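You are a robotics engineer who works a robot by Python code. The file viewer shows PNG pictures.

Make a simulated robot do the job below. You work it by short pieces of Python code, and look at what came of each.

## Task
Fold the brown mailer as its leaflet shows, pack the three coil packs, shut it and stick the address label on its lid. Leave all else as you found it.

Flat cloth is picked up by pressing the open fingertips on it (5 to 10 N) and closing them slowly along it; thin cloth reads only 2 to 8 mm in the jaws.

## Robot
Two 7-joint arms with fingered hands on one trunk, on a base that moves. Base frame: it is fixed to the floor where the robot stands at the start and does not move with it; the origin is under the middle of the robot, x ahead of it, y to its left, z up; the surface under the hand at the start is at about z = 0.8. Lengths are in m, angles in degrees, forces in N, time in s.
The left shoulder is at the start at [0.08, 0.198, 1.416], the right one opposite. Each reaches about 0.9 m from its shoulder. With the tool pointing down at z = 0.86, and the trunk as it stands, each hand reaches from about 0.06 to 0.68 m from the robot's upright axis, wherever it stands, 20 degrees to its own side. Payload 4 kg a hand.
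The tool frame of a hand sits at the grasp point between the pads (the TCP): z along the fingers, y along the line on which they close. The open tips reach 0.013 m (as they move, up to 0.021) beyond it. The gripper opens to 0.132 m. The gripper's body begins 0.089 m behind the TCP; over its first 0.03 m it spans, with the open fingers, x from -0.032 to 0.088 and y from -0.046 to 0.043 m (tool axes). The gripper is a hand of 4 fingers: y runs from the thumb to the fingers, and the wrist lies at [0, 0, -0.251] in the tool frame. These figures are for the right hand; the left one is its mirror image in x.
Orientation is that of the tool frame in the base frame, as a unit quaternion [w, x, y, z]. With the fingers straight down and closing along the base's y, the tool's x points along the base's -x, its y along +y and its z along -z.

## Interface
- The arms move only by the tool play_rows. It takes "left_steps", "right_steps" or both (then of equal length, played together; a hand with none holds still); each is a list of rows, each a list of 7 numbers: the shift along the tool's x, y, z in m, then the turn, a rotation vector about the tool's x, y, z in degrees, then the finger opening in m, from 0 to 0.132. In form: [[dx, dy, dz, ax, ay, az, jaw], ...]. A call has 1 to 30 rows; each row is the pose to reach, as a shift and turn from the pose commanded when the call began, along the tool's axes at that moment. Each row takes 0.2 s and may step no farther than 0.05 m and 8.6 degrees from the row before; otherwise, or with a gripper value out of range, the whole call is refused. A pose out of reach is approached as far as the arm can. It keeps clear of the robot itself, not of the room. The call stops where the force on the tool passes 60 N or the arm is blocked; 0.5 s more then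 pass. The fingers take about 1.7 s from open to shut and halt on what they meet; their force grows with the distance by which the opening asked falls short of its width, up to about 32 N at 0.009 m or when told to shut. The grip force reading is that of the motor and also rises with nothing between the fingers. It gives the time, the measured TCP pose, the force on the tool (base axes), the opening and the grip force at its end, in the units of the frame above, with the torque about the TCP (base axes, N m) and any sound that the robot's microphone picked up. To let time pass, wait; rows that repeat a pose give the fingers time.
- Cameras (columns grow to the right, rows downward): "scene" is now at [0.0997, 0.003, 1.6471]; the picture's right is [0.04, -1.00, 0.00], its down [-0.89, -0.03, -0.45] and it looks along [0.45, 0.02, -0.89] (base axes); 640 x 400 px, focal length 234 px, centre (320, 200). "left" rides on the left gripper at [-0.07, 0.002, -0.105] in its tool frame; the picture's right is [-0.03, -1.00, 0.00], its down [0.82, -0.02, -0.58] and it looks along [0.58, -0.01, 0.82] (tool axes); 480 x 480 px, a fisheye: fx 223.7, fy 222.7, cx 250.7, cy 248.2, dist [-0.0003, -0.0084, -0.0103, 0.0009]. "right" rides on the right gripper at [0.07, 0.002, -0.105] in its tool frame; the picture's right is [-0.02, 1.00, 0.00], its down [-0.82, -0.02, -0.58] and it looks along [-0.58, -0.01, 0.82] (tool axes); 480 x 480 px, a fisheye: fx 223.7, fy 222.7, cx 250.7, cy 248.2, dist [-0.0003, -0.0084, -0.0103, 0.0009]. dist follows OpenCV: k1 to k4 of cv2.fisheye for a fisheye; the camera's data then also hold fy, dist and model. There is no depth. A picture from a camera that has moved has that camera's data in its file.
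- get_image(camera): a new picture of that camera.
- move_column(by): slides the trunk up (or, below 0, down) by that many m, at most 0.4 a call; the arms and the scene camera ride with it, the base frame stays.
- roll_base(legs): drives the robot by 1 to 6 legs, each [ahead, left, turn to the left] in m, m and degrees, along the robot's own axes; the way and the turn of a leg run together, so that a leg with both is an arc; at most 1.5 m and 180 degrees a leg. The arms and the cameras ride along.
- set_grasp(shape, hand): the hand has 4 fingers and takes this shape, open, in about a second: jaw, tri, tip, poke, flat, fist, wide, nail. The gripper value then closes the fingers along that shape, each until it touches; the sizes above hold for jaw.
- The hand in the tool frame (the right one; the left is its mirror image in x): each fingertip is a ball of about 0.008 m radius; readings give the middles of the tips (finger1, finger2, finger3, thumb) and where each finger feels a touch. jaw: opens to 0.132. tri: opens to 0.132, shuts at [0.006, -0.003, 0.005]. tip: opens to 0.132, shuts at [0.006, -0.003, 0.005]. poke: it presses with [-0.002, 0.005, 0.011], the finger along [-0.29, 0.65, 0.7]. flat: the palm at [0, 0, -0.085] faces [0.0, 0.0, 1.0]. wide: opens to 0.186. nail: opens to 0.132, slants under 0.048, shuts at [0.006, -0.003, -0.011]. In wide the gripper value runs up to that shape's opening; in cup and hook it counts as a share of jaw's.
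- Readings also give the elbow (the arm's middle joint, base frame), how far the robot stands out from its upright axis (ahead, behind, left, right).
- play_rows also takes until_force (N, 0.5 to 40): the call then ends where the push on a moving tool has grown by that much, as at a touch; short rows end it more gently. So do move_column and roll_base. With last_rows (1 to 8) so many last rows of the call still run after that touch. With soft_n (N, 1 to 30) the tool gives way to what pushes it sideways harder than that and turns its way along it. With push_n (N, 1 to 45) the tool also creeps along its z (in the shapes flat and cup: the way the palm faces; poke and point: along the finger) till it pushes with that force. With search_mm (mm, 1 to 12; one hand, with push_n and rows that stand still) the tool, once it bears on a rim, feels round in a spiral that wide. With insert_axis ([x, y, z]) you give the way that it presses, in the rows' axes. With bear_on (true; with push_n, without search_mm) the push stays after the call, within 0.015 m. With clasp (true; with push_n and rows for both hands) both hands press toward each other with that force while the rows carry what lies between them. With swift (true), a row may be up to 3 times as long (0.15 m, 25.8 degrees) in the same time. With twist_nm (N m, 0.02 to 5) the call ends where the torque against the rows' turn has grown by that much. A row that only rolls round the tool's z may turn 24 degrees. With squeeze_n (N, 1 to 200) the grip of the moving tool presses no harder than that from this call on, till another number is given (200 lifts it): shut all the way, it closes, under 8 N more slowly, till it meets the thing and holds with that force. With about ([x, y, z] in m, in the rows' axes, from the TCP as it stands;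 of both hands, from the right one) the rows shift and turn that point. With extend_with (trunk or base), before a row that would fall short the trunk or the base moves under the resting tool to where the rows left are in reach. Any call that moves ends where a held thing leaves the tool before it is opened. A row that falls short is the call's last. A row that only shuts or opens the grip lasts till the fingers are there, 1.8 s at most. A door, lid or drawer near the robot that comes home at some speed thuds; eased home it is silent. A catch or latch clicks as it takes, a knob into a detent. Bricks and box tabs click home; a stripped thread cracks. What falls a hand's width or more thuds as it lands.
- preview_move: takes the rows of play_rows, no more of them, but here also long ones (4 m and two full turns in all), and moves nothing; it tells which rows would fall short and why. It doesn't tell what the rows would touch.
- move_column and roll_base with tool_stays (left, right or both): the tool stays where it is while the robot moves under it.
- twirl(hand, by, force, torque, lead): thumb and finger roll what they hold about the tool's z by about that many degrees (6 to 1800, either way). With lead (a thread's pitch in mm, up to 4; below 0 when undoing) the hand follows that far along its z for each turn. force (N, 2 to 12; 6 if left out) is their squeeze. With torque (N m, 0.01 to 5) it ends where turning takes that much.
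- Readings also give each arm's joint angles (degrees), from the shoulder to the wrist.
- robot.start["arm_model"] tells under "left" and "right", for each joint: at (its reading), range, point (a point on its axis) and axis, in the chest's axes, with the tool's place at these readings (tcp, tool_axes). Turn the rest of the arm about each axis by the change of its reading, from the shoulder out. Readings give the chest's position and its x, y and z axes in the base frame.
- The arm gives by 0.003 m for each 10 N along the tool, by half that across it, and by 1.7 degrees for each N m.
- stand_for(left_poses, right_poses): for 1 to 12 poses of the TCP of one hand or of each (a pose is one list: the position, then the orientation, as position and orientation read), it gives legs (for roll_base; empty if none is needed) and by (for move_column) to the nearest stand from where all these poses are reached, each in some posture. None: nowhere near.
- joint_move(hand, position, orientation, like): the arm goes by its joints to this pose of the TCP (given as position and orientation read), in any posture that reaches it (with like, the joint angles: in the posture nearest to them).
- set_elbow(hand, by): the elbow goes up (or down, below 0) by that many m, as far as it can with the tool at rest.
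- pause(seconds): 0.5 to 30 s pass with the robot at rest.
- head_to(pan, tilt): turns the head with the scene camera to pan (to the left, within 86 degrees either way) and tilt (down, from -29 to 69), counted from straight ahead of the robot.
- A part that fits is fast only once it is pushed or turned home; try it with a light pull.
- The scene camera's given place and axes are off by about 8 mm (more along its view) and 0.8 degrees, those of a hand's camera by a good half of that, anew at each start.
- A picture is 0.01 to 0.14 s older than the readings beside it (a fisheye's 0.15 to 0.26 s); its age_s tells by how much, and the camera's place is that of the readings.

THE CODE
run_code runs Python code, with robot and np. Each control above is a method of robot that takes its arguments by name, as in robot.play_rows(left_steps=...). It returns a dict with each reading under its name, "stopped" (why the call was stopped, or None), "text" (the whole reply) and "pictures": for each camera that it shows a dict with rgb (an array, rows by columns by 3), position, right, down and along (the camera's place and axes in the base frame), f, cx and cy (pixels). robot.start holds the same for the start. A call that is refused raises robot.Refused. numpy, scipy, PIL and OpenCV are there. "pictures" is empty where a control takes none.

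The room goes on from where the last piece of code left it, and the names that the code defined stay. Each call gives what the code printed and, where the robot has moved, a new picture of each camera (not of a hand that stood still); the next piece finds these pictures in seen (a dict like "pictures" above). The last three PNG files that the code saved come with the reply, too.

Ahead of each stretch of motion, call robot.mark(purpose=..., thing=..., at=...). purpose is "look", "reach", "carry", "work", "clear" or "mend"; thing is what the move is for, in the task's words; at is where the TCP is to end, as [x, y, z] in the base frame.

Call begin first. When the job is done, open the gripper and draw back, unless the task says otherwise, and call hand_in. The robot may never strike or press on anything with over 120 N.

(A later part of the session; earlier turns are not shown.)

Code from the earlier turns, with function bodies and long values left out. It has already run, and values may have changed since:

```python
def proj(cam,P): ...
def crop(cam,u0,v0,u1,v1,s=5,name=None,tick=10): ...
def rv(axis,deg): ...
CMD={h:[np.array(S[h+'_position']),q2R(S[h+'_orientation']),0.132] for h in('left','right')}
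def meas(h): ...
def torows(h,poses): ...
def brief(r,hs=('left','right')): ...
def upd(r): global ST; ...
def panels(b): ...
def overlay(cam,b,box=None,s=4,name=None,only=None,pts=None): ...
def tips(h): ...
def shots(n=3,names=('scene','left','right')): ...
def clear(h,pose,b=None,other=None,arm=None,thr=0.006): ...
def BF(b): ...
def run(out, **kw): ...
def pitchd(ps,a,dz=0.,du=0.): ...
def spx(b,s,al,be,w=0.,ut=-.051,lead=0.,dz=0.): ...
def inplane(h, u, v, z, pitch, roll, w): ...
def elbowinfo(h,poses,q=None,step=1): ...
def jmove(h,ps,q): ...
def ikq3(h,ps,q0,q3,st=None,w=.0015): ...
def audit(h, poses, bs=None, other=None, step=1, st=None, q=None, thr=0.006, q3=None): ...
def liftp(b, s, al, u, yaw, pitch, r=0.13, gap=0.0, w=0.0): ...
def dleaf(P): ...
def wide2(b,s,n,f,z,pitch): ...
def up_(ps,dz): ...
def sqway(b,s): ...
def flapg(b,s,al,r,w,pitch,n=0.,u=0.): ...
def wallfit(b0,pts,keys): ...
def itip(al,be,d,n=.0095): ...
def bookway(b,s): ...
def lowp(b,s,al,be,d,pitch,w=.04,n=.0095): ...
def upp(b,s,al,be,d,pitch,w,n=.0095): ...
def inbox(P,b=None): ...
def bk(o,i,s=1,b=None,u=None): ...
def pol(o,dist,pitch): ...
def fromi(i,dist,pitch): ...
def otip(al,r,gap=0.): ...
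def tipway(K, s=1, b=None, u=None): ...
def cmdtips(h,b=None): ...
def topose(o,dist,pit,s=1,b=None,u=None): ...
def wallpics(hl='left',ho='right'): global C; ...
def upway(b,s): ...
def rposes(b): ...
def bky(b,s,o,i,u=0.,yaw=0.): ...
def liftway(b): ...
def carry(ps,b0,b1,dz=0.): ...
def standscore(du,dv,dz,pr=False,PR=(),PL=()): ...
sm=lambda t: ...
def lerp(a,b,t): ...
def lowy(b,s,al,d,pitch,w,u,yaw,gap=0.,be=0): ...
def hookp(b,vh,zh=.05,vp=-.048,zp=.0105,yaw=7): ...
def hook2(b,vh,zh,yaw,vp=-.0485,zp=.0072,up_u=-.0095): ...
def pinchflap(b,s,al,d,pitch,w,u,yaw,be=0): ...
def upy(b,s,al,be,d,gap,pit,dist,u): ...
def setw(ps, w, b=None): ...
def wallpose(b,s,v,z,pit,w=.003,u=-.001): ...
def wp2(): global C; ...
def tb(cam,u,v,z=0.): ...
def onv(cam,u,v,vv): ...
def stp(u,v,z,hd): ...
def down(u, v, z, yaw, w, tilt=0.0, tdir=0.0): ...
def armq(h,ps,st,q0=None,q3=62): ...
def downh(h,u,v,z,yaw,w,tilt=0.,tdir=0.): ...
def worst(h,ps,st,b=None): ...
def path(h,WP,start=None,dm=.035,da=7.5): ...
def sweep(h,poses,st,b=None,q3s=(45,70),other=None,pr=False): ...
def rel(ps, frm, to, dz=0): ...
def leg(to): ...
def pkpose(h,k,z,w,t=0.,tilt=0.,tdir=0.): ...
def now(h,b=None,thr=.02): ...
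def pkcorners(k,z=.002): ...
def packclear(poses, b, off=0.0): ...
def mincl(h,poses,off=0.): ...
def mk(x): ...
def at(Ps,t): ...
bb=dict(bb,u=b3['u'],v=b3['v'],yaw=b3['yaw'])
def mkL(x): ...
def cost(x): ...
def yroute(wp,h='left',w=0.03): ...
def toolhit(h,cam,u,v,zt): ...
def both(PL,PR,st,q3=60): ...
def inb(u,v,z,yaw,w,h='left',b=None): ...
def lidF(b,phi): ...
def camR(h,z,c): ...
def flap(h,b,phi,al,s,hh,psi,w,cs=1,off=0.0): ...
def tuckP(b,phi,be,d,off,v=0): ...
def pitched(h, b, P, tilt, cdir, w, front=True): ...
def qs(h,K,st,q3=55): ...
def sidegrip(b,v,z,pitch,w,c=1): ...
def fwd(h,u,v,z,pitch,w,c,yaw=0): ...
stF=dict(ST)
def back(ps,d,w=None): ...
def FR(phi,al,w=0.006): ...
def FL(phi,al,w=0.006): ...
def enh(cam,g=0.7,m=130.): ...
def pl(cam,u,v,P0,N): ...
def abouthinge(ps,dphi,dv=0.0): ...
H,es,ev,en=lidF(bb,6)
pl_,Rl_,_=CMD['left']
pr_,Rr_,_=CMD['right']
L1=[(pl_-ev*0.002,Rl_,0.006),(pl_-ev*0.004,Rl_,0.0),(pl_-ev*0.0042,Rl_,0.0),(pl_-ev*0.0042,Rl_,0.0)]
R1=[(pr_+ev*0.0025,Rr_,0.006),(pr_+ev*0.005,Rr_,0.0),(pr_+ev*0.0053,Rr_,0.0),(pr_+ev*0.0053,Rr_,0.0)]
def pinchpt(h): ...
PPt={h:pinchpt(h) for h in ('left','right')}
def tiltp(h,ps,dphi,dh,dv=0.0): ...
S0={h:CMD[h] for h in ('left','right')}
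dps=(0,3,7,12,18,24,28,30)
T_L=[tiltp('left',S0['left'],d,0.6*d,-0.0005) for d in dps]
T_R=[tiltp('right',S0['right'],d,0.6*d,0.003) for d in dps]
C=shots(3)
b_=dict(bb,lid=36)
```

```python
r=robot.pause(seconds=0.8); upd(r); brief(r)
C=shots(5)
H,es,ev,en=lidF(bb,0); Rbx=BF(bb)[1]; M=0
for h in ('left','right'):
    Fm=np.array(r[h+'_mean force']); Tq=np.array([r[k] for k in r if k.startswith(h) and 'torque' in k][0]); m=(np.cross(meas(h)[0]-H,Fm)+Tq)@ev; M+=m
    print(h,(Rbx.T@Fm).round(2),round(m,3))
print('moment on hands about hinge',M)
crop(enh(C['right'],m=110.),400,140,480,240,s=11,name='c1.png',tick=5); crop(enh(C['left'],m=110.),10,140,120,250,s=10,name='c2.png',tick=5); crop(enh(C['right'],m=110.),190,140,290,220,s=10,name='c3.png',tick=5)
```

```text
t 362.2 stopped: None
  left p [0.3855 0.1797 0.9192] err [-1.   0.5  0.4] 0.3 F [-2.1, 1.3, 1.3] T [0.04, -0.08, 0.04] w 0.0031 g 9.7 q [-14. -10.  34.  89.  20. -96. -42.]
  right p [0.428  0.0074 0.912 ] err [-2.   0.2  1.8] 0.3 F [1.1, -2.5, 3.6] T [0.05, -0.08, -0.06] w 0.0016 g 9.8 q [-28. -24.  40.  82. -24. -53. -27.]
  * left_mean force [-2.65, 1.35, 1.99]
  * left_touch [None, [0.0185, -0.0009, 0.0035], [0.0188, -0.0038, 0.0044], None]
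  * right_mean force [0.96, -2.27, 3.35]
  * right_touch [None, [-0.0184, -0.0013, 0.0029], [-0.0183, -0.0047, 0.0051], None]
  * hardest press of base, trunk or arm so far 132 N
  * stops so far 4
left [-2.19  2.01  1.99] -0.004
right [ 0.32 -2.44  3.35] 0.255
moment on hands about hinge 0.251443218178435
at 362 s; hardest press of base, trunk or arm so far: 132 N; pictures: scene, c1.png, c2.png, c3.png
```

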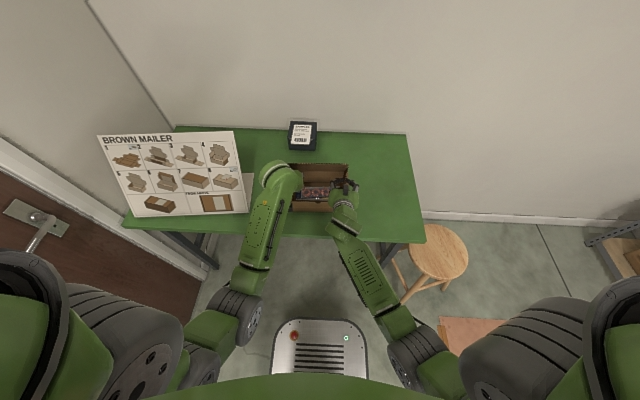

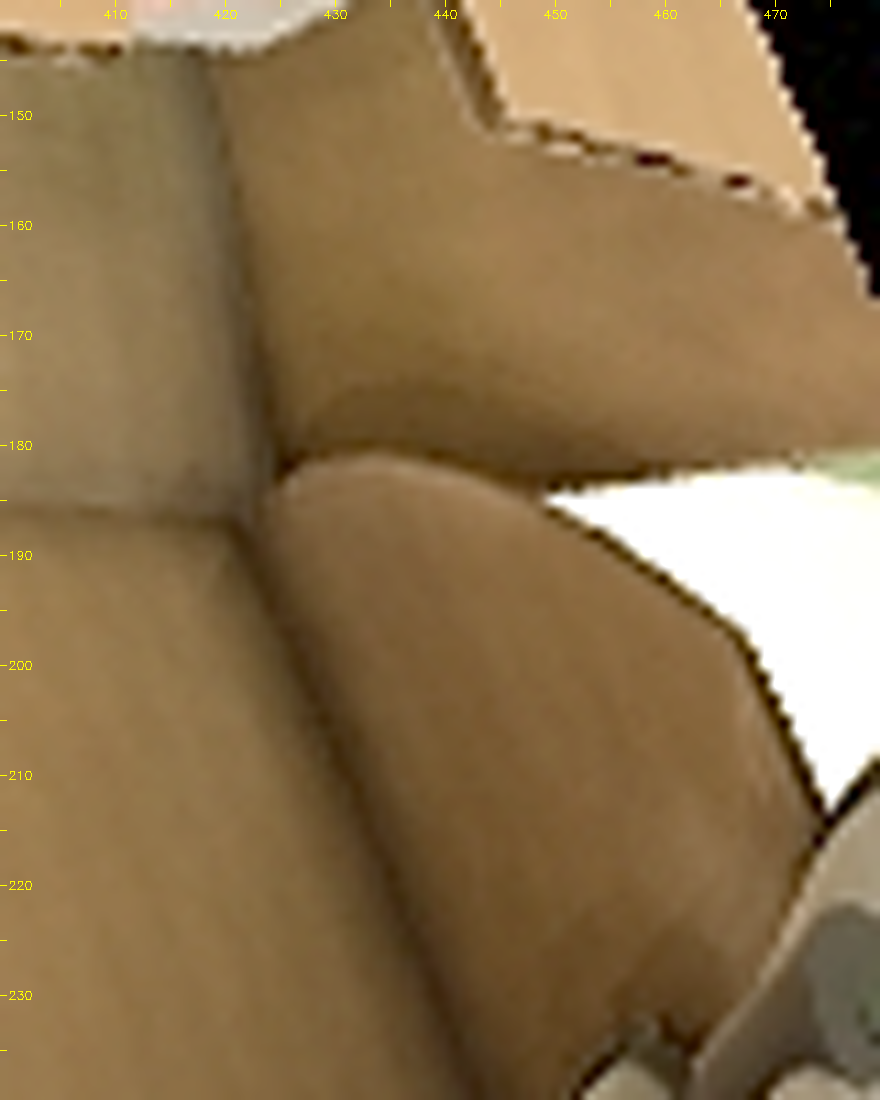

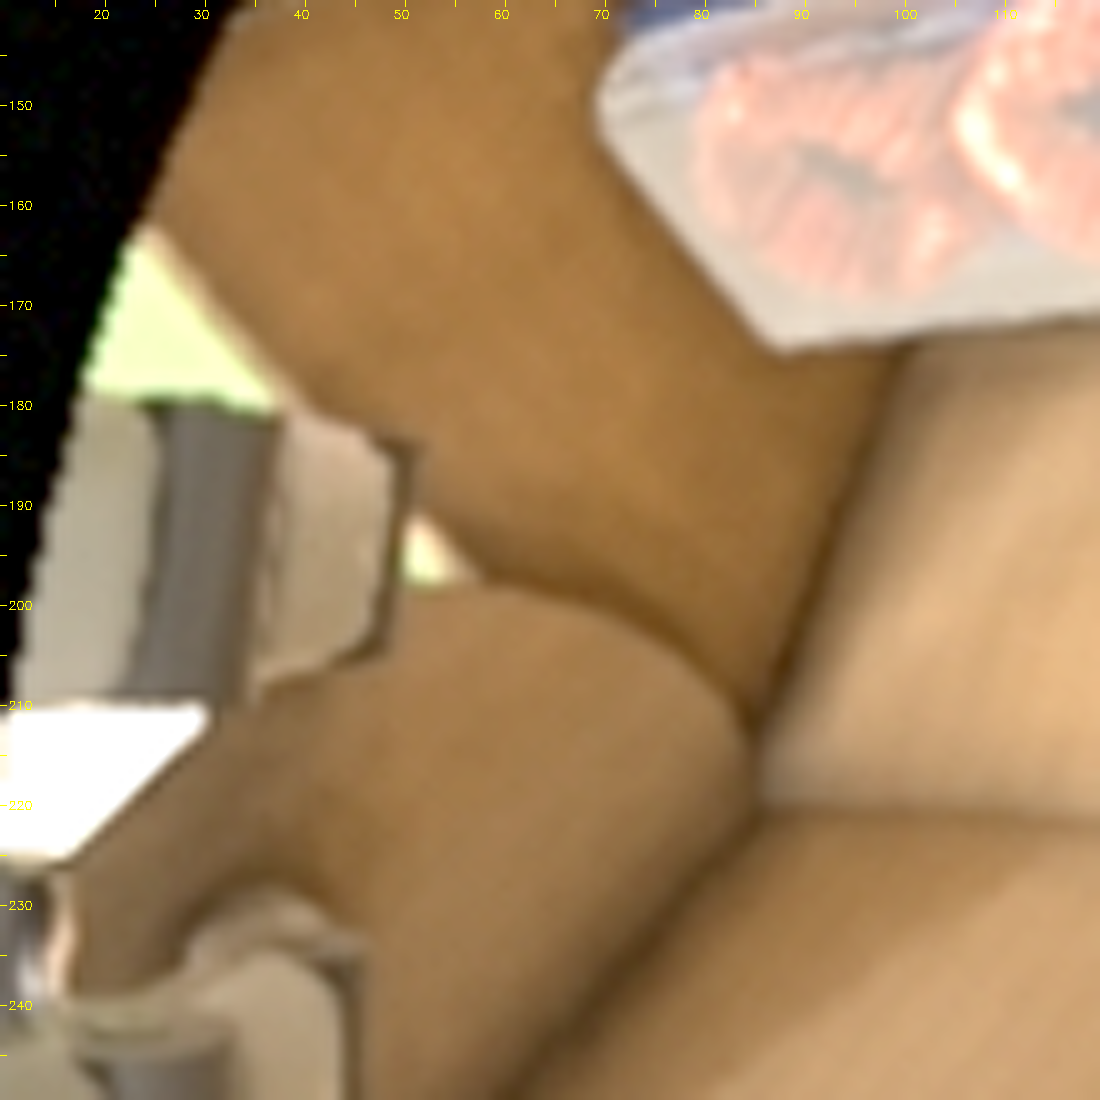

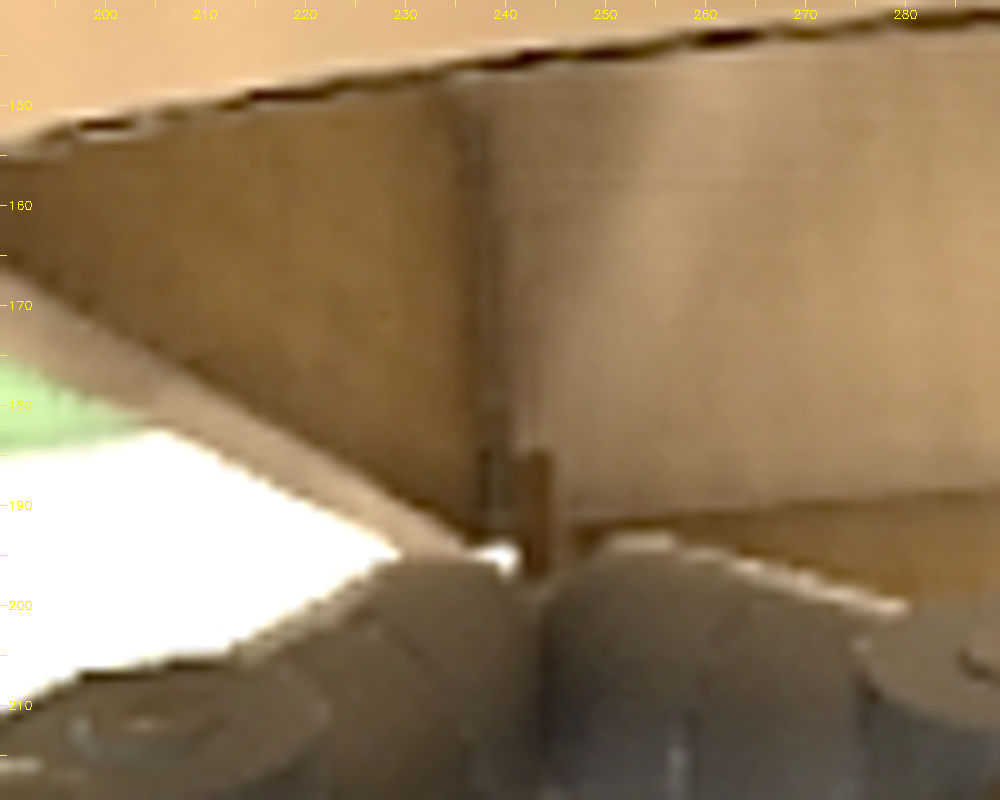

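```python
crop(enh(C['right'],m=150.),150,20,270,180,s=6,name='c1.png'); crop(enh(C['left'],m=170.),270,55,330,135,s=9,name='c2.png')
crop(enh(C['right'],m=150.),225,300,480,400,s=4,name='c3.png')
pts=[(C['right'],'lid',1,241.5,338),(C['left'],'lid',2,261,359),(C['left'],'lid',1,26,308),(C['right'],'lid',2,457,309),(C['left'],'front',2,306,121),(C['left'],'front',3,294,69),(C['right'],'front',1,165,160),(C['right'],'front',0,174,42),(C['right'],'lid',3,421,187),(C['left'],'lid',0,86,220)]
print(wallfit(dict(bb,lid=34),pts,['u','v','yaw','lid']))
```

```text
Traceback (most recent call last):
  File "code267", line 4, in <module>
    print(wallfit(dict(bb,lid=34),pts,['u','v','yaw','lid']))
          ~~~~~~~^^^^^^^^^^^^^^^^^^^^^^^^^^^^^^^^^^^^^^^^^^^
  File "code118", line 3, in wallfit
    def wallfit(b0,pts,keys): return fitpts([(C[c],)+tuple(o) for c,*o in pts],b0,keys)
                                              ~^^^
TypeError: unhashable type: 'dict'
at 362 s; hardest press of base, trunk or arm so far: 132 N; pictures: c1.png, c2.png, c3.png
```

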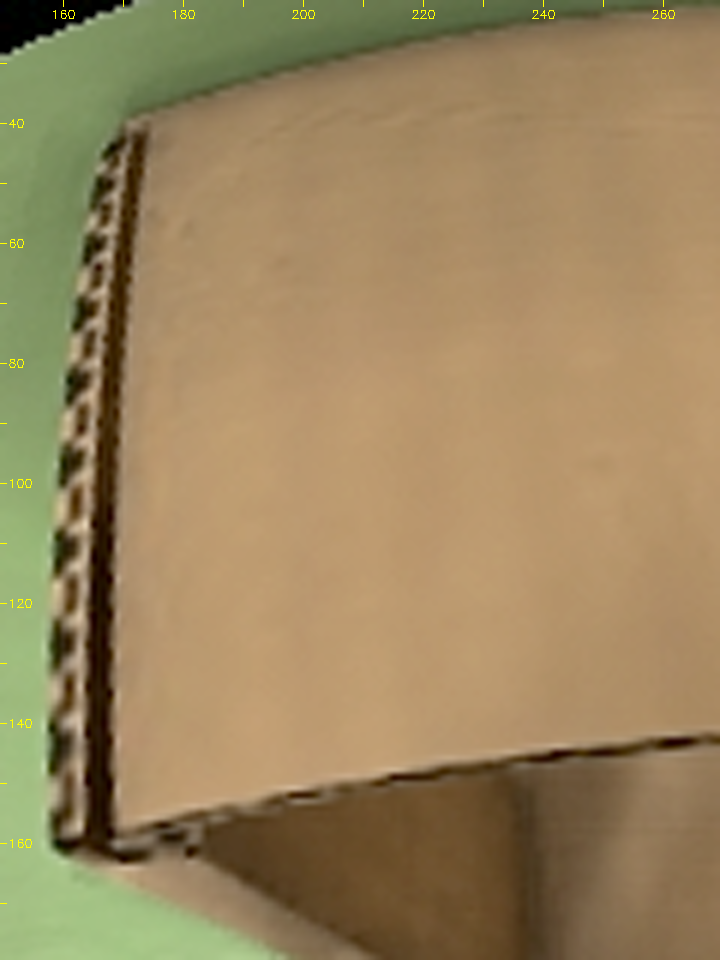

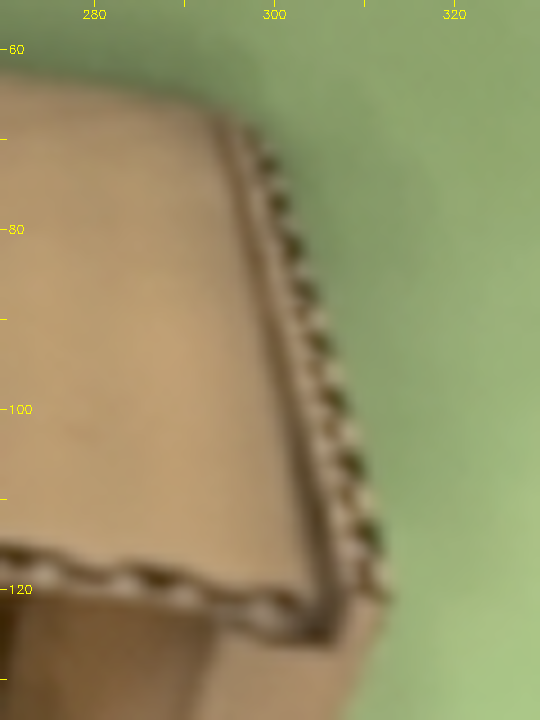

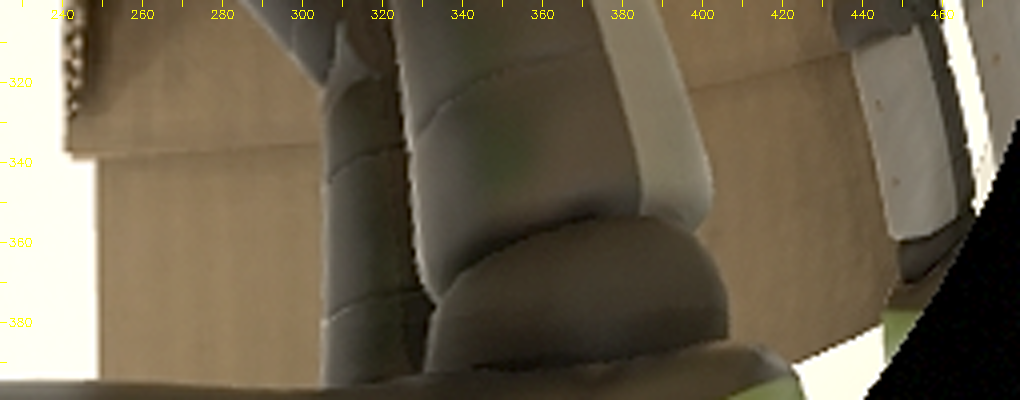

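```python
pts=[('right','lid',1,240.5,338.5),('left','lid',2,261.5,359),('left','lid',1,26,308),('left','front',2,305.5,123),('left','front',3,293.5,67),('right','front',1,168.5,160),('right','front',0,174.5,40),('right','lid',3,421,187),('left','lid',0,86,220)]
bf=wallfit(dict(bb,lid=34),pts,['u','v','yaw','lid']); print({k:round(float(bf[k]),4) for k in ('u','v','yaw','lid')},{k:round(float(bb[k]),4) for k in ('u','v','yaw','lid')})
for c_,n_,i_,u_,v_ in pts: print(c_,n_,i_,(proj(C[c_],panels(bf)[n_][i_])-[u_,v_]).round(1))
H,es,ev,en=lidF(bf,bf['lid'])
for c_,uv in (('right',(240.5,338.5)),('left',(261.5,359)),('left',(26,308)),('right',(430,389)),('right',(420,313))):
    P=pl(C[c_],*uv,H,en); print(c_,'s,v',round((P-H)@es,4),round((P-H)@ev,4))
```

```text
[-0.1 -6.6  1.2  1.3 -1.2  0.9 -0.3 -0.2 -0.5  1.1 -1.8 -7.3 -0.6  0.6 -1.2 -3.2  2.6  2.4] {'u': 0.0552, 'v': 0.1166, 'yaw': 2.5323, 'lid': 32.6863}
{'u': 0.0552, 'v': 0.1166, 'yaw': 2.5323, 'lid': 32.6863} {'u': 0.0569, 'v': 0.1164, 'yaw': 2.04, 'lid': 5.5}
right lid 1 [-0.1 -6.6]
left lid 2 [1.2 1.3]
left lid 1 [-1.2  0.9]
left front 2 [-0.3 -0.2]
left front 3 [-0.5  1.1]
right front 1 [-1.8 -7.3]
right front 0 [-0.6  0.6]
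right lid 3 [-1.2 -3.2]
left lid 0 [2.6 2.4]
right s,v 0.1401 -0.0999
left s,v 0.1341 0.0993
left s,v 0.1336 -0.099
right s,v 0.2052 0.0557
right s,v 0.1355 0.048
at 362 s; hardest press of base, trunk or arm so far: 132 N; pictures: none, as the robot has not moved
```

```python
bb.update({k:float(bf[k]) for k in ('u','v','yaw','lid')}); bb['u']+=0.0005
S0={h:CMD[h] for h in ('left','right')}
T_L=[tiltp('left',S0['left'],d,0.8*d) for d in (2,4.5,6)]; T_R=[tiltp('right',S0['right'],d,0.2*d) for d in (2,4.5,6)]
PH=39.0; b1=dict(bb,lid=PH,dL=88,dR=95)
H,es,ev,en=lidF(bb,PH)
p1,R1_,_=T_L[-1]
VT=0.015
def TK(phi,be,d,tilt,w,off=0.0092,v=None): return pitched('left',bb,tuckP(bb,phi,be,d,off,VT if v is None else v),tilt,1,w)
e0=TK(PH,0,0.053,6,0.07,0.018)
def lp(s,n,v,R,w): return (H+s*es+n*en+v*ev,R,w)
from scipy.spatial.transform import Rotation as Rot, Slerp
sl=Slerp([0,1],Rot.from_matrix([R1_,e0[1]])); Rs=lambda t: sl(t).as_matrix()
print('start s,n,v',[(round((p1-H)@x,3)) for x in (es,en,ev)],'end',[(round((e0[0]-H)@x,3)) for x in (es,en,ev)])
wp=[(p1+es*0.012,R1_,0.018),lp(0.145,0.05,0.095,R1_,0.03),lp(0.195,0.052,0.07,Rs(0.15),0.04),lp(0.232,0.02,0.04,Rs(0.5),0.05),lp(0.225,-0.035,0.02,Rs(0.85),0.063),e0]
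G_L=[(p1,R1_,0.012)]+path('left',wp,start=(p1,R1_,0.012))
K1=[TK(PH,be,0.053,6-be*0.1,0.07) for be in (0,6,15,25,35,44,50,52)]
print(len(G_L))
for i,ps in enumerate(G_L): 
    c=clear('left',ps,b1,other=('right',T_R[-1]) if False else None,thr=0.012)
    if c: print(i,c)
for be,ps in zip((0,6,15,25,35,44,50,52),K1): print(be,clear('left',ps,dict(b1,tuck=be),thr=0.008),clear('right',T_R[-1],dict(b1,tuck=be),thr=0.012))
sweep('left',T_L+G_L+K1,stF,None,q3s=(35,60)); print(both(G_L+K1,[T_R[-1]],stF,40)[0])
```

```text
start s,n,v [np.float64(0.089), np.float64(0.051), np.float64(0.092)] end [np.float64(0.169), np.float64(-0.057), np.float64(0.015)]
16
0 ['oL/tip 11', 'sL/tip 9', 'iL/tip 9', 'dL/tip -3']
1 ['dL/tip 5']
5 ['tuck/dist 6']
6 ['tuck/tip 1']
7 ['tuck/tip 2']
8 ['tuck/tip 8']
15 ['tuck/dist 7']
0 ['tuck/dist -2'] ['front/mid 9', 'efR/dist 7', 'oR/dist 4', 'sR/dist 2', 'iR/dist 2', 'dR/tip -9']
6 ['tuck/dist -1'] ['front/mid 9', 'efR/dist 7', 'oR/dist 4', 'sR/dist 2', 'iR/dist 2', 'dR/tip -9']
15 ['tuck/tip -0'] ['front/mid 9', 'efR/dist 7', 'oR/dist 4', 'sR/dist 2', 'iR/dist 2', 'dR/tip -9']
25 ['tuck/tip -0'] ['front/mid 9', 'efR/dist 7', 'oR/dist 4', 'sR/dist 2', 'iR/dist 2', 'dR/tip -9']
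35 ['tuck/tip -0'] ['front/mid 9', 'efR/dist 7', 'oR/dist 4', 'sR/dist 2', 'iR/dist 2', 'dR/tip -9']
44 ['tuck/tip -0'] ['front/mid 9', 'efR/dist 7', 'oR/dist 4', 'sR/dist 2', 'iR/dist 2', 'dR/tip -9']
50 ['tuck/tip -0'] ['front/mid 9', 'tuck/prox 11', 'efR/dist 7', 'oR/dist 4', 'sR/dist 2', 'iR/dist 2', 'dR/tip -9']
52 ['tuck/tip -0'] ['front/mid 9', 'tuck/prox 9', 'efR/dist 7', 'oR/dist 4', 'sR/dist 2', 'iR/dist 2', 'dR/tip -9']
q3 35: q1 -18..-13 q2>=-18 q6>=-163 q7 -91..-42 e0.0 leaf 122@3 {}
q3 60: q1 -18..-13 q2>=-33 q6>=-163 q7 -108..-44 e0.0 leaf 122@3 {}
(0.034, 23, 'tip/prox')
at 362 s; hardest press of base, trunk or arm so far: 132 N; pictures: none, as the robot has not moved
```

```python
T_L=[tiltp('left',S0['left'],d,0.8*d) for d in (2,4.2)]; T_R=[tiltp('right',S0['right'],d,0.4*d) for d in (2,4.2)]
PH=37.0; b1=dict(bb,lid=PH,dL=88,dR=95)
H,es,ev,en=lidF(bb,PH)
p1,R1_,_=T_L[-1]
e0=TK(PH,0,0.053,14,0.07,0.02)
sl=Slerp([0,1],Rot.from_matrix([R1_,e0[1]]))
print('end',[(round((e0[0]-H)@x,3)) for x in (es,en,ev)])
wp=[(p1+es*0.012,R1_,0.018),lp(0.15,0.05,0.094,R1_,0.025),lp(0.212,0.05,0.075,Rs(0.12),0.03),lp(0.238,0.015,0.045,Rs(0.45),0.04),lp(0.228,-0.04,0.02,Rs(0.85),0.058),e0]
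G_L=[(p1,R1_,0.012)]+path('left',wp,start=(p1,R1_,0.012))
BS=(0,6,15,25,35,44,50,52)
K1=[TK(PH,be,0.053,14-be*0.15,0.07,0.0092+0.003*max(0,1-be/20)) for be in BS]
print(len(G_L))
for i,ps in enumerate(G_L): 
    c=clear('left',ps,b1,thr=0.012)
    if c: print(i,c)
for be,ps in zip(BS,K1): print(be,clear('left',ps,dict(b1,tuck=be),thr=0.008))
print(clear('right',T_R[-1],dict(b1,tuck=52),thr=0.015))
sweep('left',T_L+G_L+K1,stF,None,q3s=(35,50,65)); print(both(G_L+K1,[T_R[-1]],stF,40)[0])
print(robot.preview_move(left_steps=torows('left',T_L+G_L+K1))['text'][:300])
```

```text
end [np.float64(0.176), np.float64(-0.062), np.float64(0.015)]
16
0 ['dL/tip -3']
1 ['dL/tip 3']
14 ['tuck/tip 12']
15 ['tuck/dist 6']
0 ['tuck/dist -1']
6 ['tuck/dist 0']
15 ['tuck/dist 0']
25 ['tuck/tip -0']
35 ['tuck/tip -0']
44 ['tuck/tip -0']
50 ['tuck/tip -0']
52 ['tuck/tip -0']
['front/mid 12', 'tuck/prox 13', 'efR/dist 10', 'oR/dist 7', 'sR/dist 4', 'iR/dist 4', 'dR/tip -9']
q3 35: q1 -19..-13 q2>=-16 q6>=-163 q7 -99..-39 e0.0 leaf 122@2 {}
q3 50: q1 -19..-13 q2>=-25 q6>=-163 q7 -106..-41 e0.0 leaf 122@2 {}
q3 65: q1 -19..-13 q2>=-35 q6>=-151 q7 -112..-43 e0.0 leaf 122@2 {}
(0.037, 23, 'tip/prox')
every row is in reach
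left fingertips at the last pose, as now bent (base frame): [[0.401, 0.122, 0.997], [0.409, 0.087, 0.996], [0.422, 0.09, 0.997], [0.409, 0.124, 0.997]]
at 362 s; hardest press of base, trunk or arm so far: 132 N; pictures: scene
```

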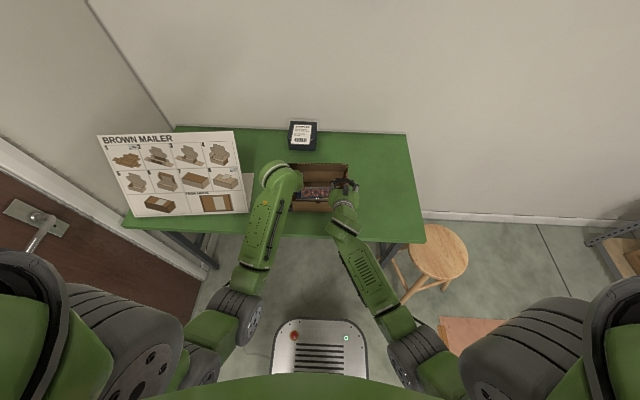

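```python
PLx=T_L+G_L; PRx=T_R+[T_R[-1]]*len(G_L)
robot.mark(purpose='reach',thing="the mailer's tuck flap",at=[float(x) for x in PLx[-1][0]])
r=run({'left':PLx,'right':PRx},squeeze_n=10)
C=shots(4)
overlay(C['right'],b1,s=2,name='c1.png'); overlay(C['left'],b1,s=2,name='c2.png')
```

```text
t 367.5 stopped: None
  left p [0.4434 0.1148 1.0464] err [ 2.2  0.3 -3. ] 0.2 F [-0.4, -0.1, -0.4] T [0.0, -0.02, -0.01] w 0.0698 g 0.1 q [ -18.   22.   44.   58.   52. -144. -104.]
  right p [0.4258 0.007  0.9039] err [-1.2  0.7  0.5] 0.4 F [0.3, -2.2, 2.9] T [0.01, -0.03, -0.03] w 0.0016 g 10.3 q [-28. -23.  34.  84. -28. -51. -24.]
  * right_touch [None, [-0.0182, -0.0019, 0.0033], [-0.019, -0.0046, 0.0043], None]
  * left joints allow a turn about the tool's z of [80.0, -290.0]
  * right joints allow a turn about the tool's z of [190.0, -150.0]
  * hardest press of base, trunk or arm so far 132 N
  * stops so far 4
at 368 s; hardest press of base, trunk or arm so far: 132 N; pictures: scene, right, left, c1.png, c2.png
```

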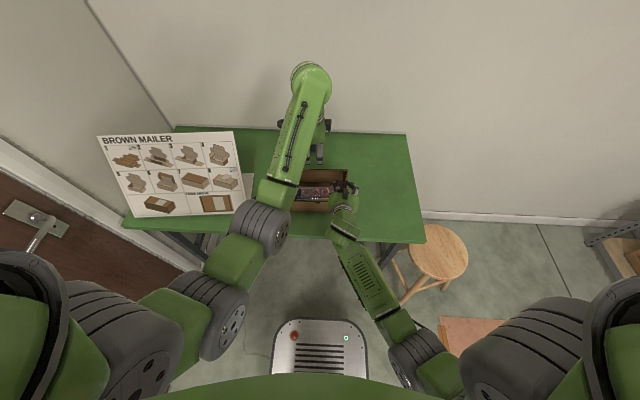

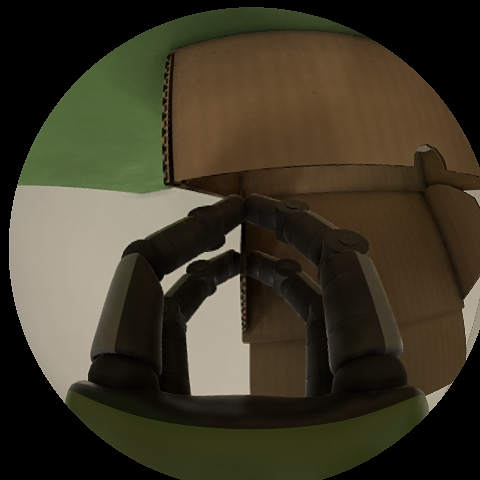

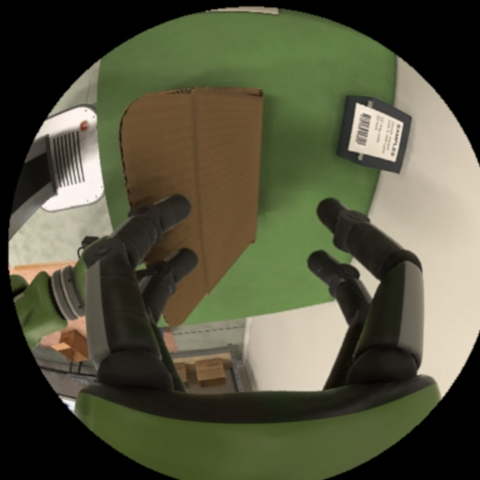

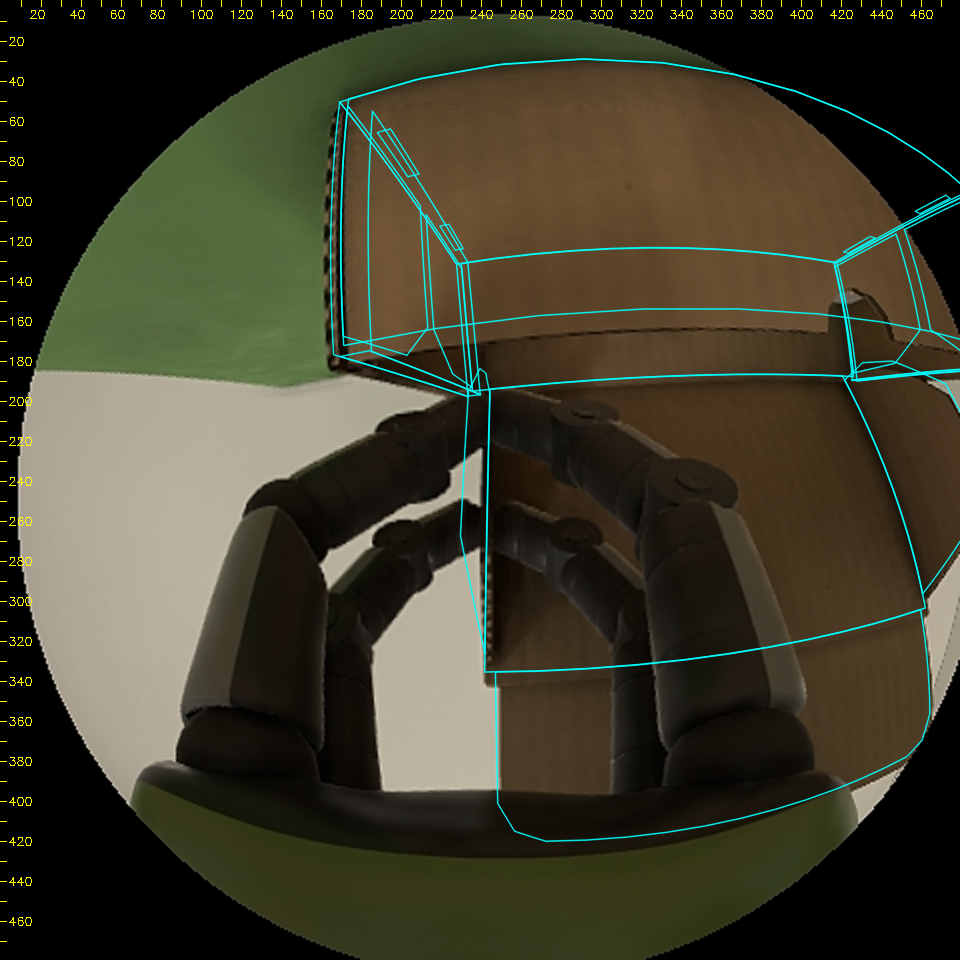

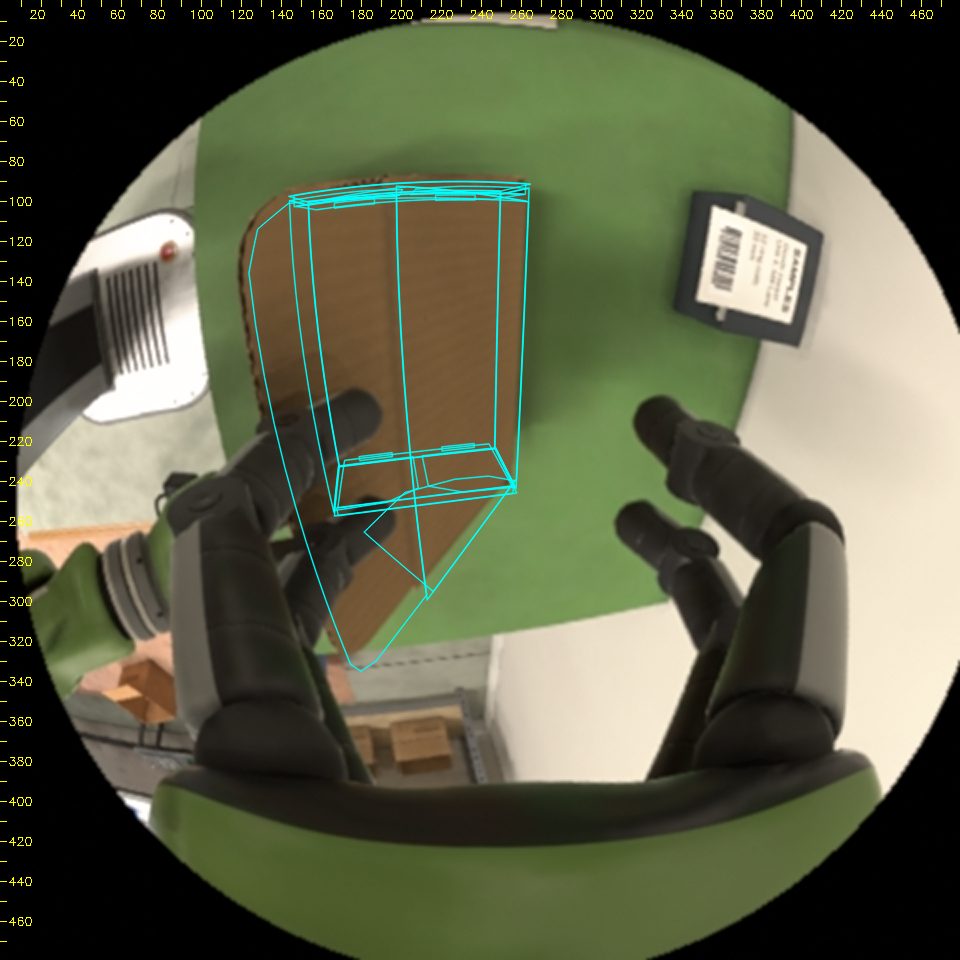

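```python
Cg=C; bb['v']+=0.003; bb.update(lid=PH,dL=88,dR=93); VT=0.012
K1=[TK(PH,be,0.053,14-be*0.15,0.07,0.0092+0.003*max(0,1-be/20)) for be in BS]
robot.mark(purpose='work',thing="fold the mailer's tuck flap",at=[float(x) for x in K1[-1][0]])
r=run({'left':K1+[K1[-1]]*2},until_force=12,squeeze_n=10)
C=shots(4); b_=dict(bb,tuck=52)
overlay(C['right'],b_,s=2,name='c1.png'); overlay(C['left'],b_,s=2,name='c2.png')
print(r.get('right_force'),r.get('right_mean force'))
```

```text
t 371.1 stopped: None
  left p [0.4087 0.1044 1.0008] err [ 1.2 -0.4  1.2] 0.7 F [-0.2, 0.1, 4.9] T [-0.19, 0.19, 0.03] w 0.0697 g 0.0 q [ -18.   17.   47.   54.   58. -147. -100.]
  * left_mean force [0.58, 0.41, 5.62]
  * left_touch [None, [0.0231, 0.0456, 0.0143], None, None]
  * right_mean force [-0.03, -0.56, -0.62]
  * right_touch [None, [-0.0199, -0.002, 0.004], [-0.0173, -0.0053, 0.0043], None]
  * left joints allow a turn about the tool's z of [80.0, -290.0]
  * hardest press of base, trunk or arm so far 132 N
  * stops so far 4
None [-0.03, -0.56, -0.62]
at 371 s; hardest press of base, trunk or arm so far: 132 N; pictures: scene, left, c1.png, c2.png
```

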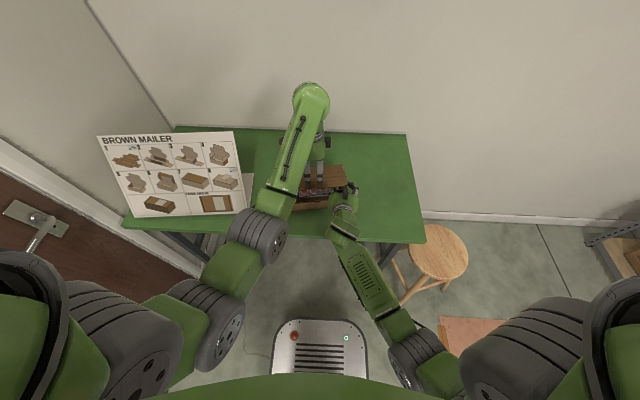

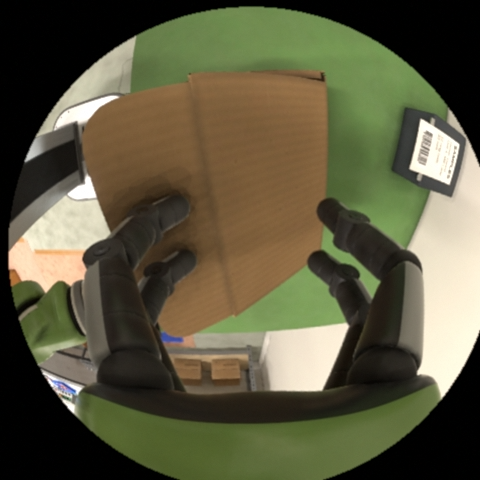

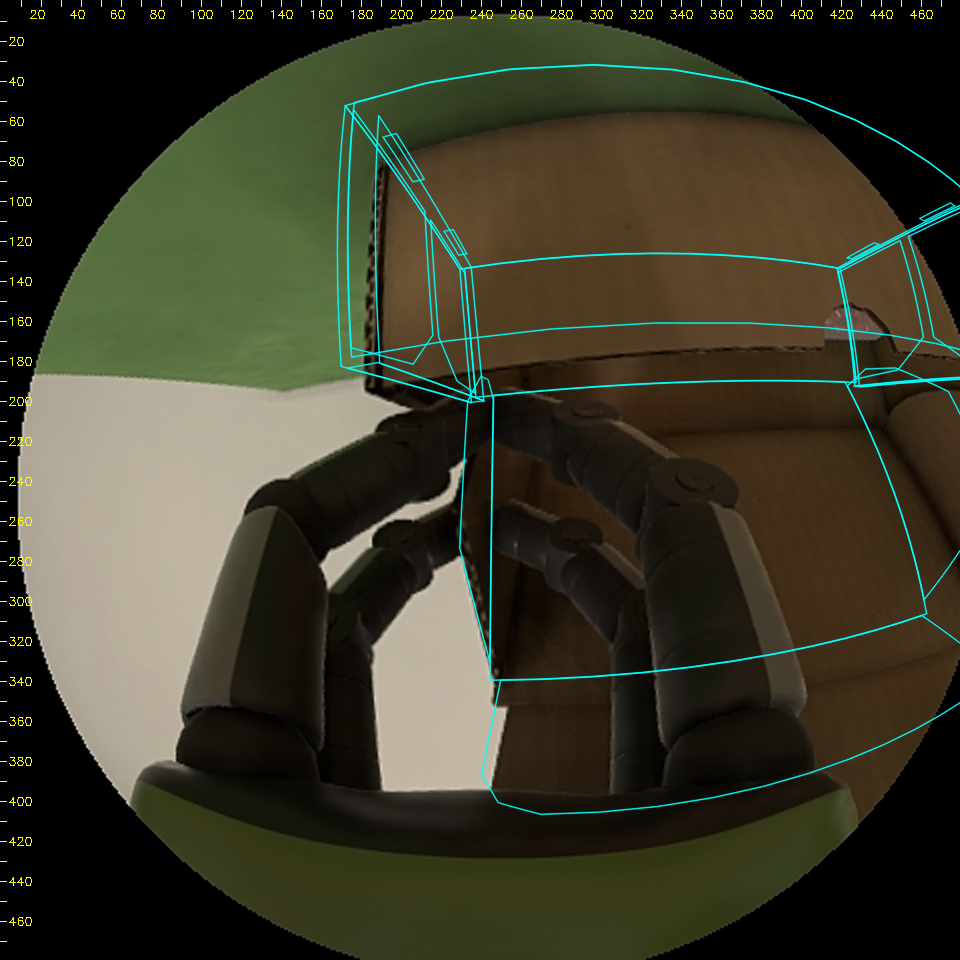

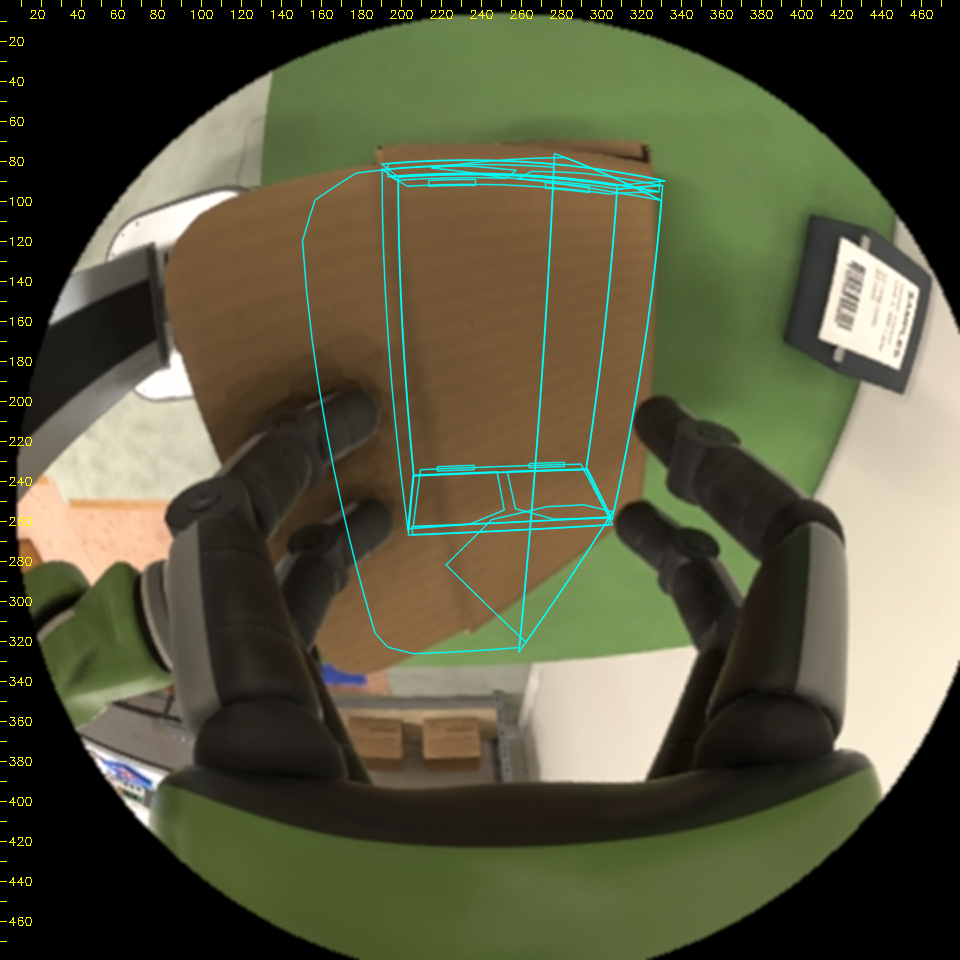

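```python
crop(enh(C['right'],m=110.),170,50,480,400,s=3,name='c1.png'); crop(C['left'],70,55,345,345,s=4,name='c2.png'); crop(C['scene'],275,140,380,230,s=9,name='c3.png')
for h in ('left','right'): print(h,[inbox(t).round(4).tolist() for t in tips(h)])
P0=panels(dict(bb,tilt=10)); print(inbox(P0['base']).round(3))
```

```text
left [[-0.0627, 0.0295, 0.1923], [-0.0637, -0.007, 0.1913], [0.0231, -0.0071, 0.2008], [0.0228, 0.0295, 0.1989]]
right [[-0.0342, -0.0809, 0.0848], [-0.0195, -0.0857, 0.1173], [-0.0199, -0.1007, 0.1156], [-0.0356, -0.0928, 0.084]]
[[-0.068 -0.111  0.026]
 [ 0.07  -0.111  0.002]
 [ 0.07   0.111  0.002]
 [-0.068  0.111  0.026]]
at 371 s; hardest press of base, trunk or arm so far: 132 N; pictures: c1.png, c2.png, c3.png
```

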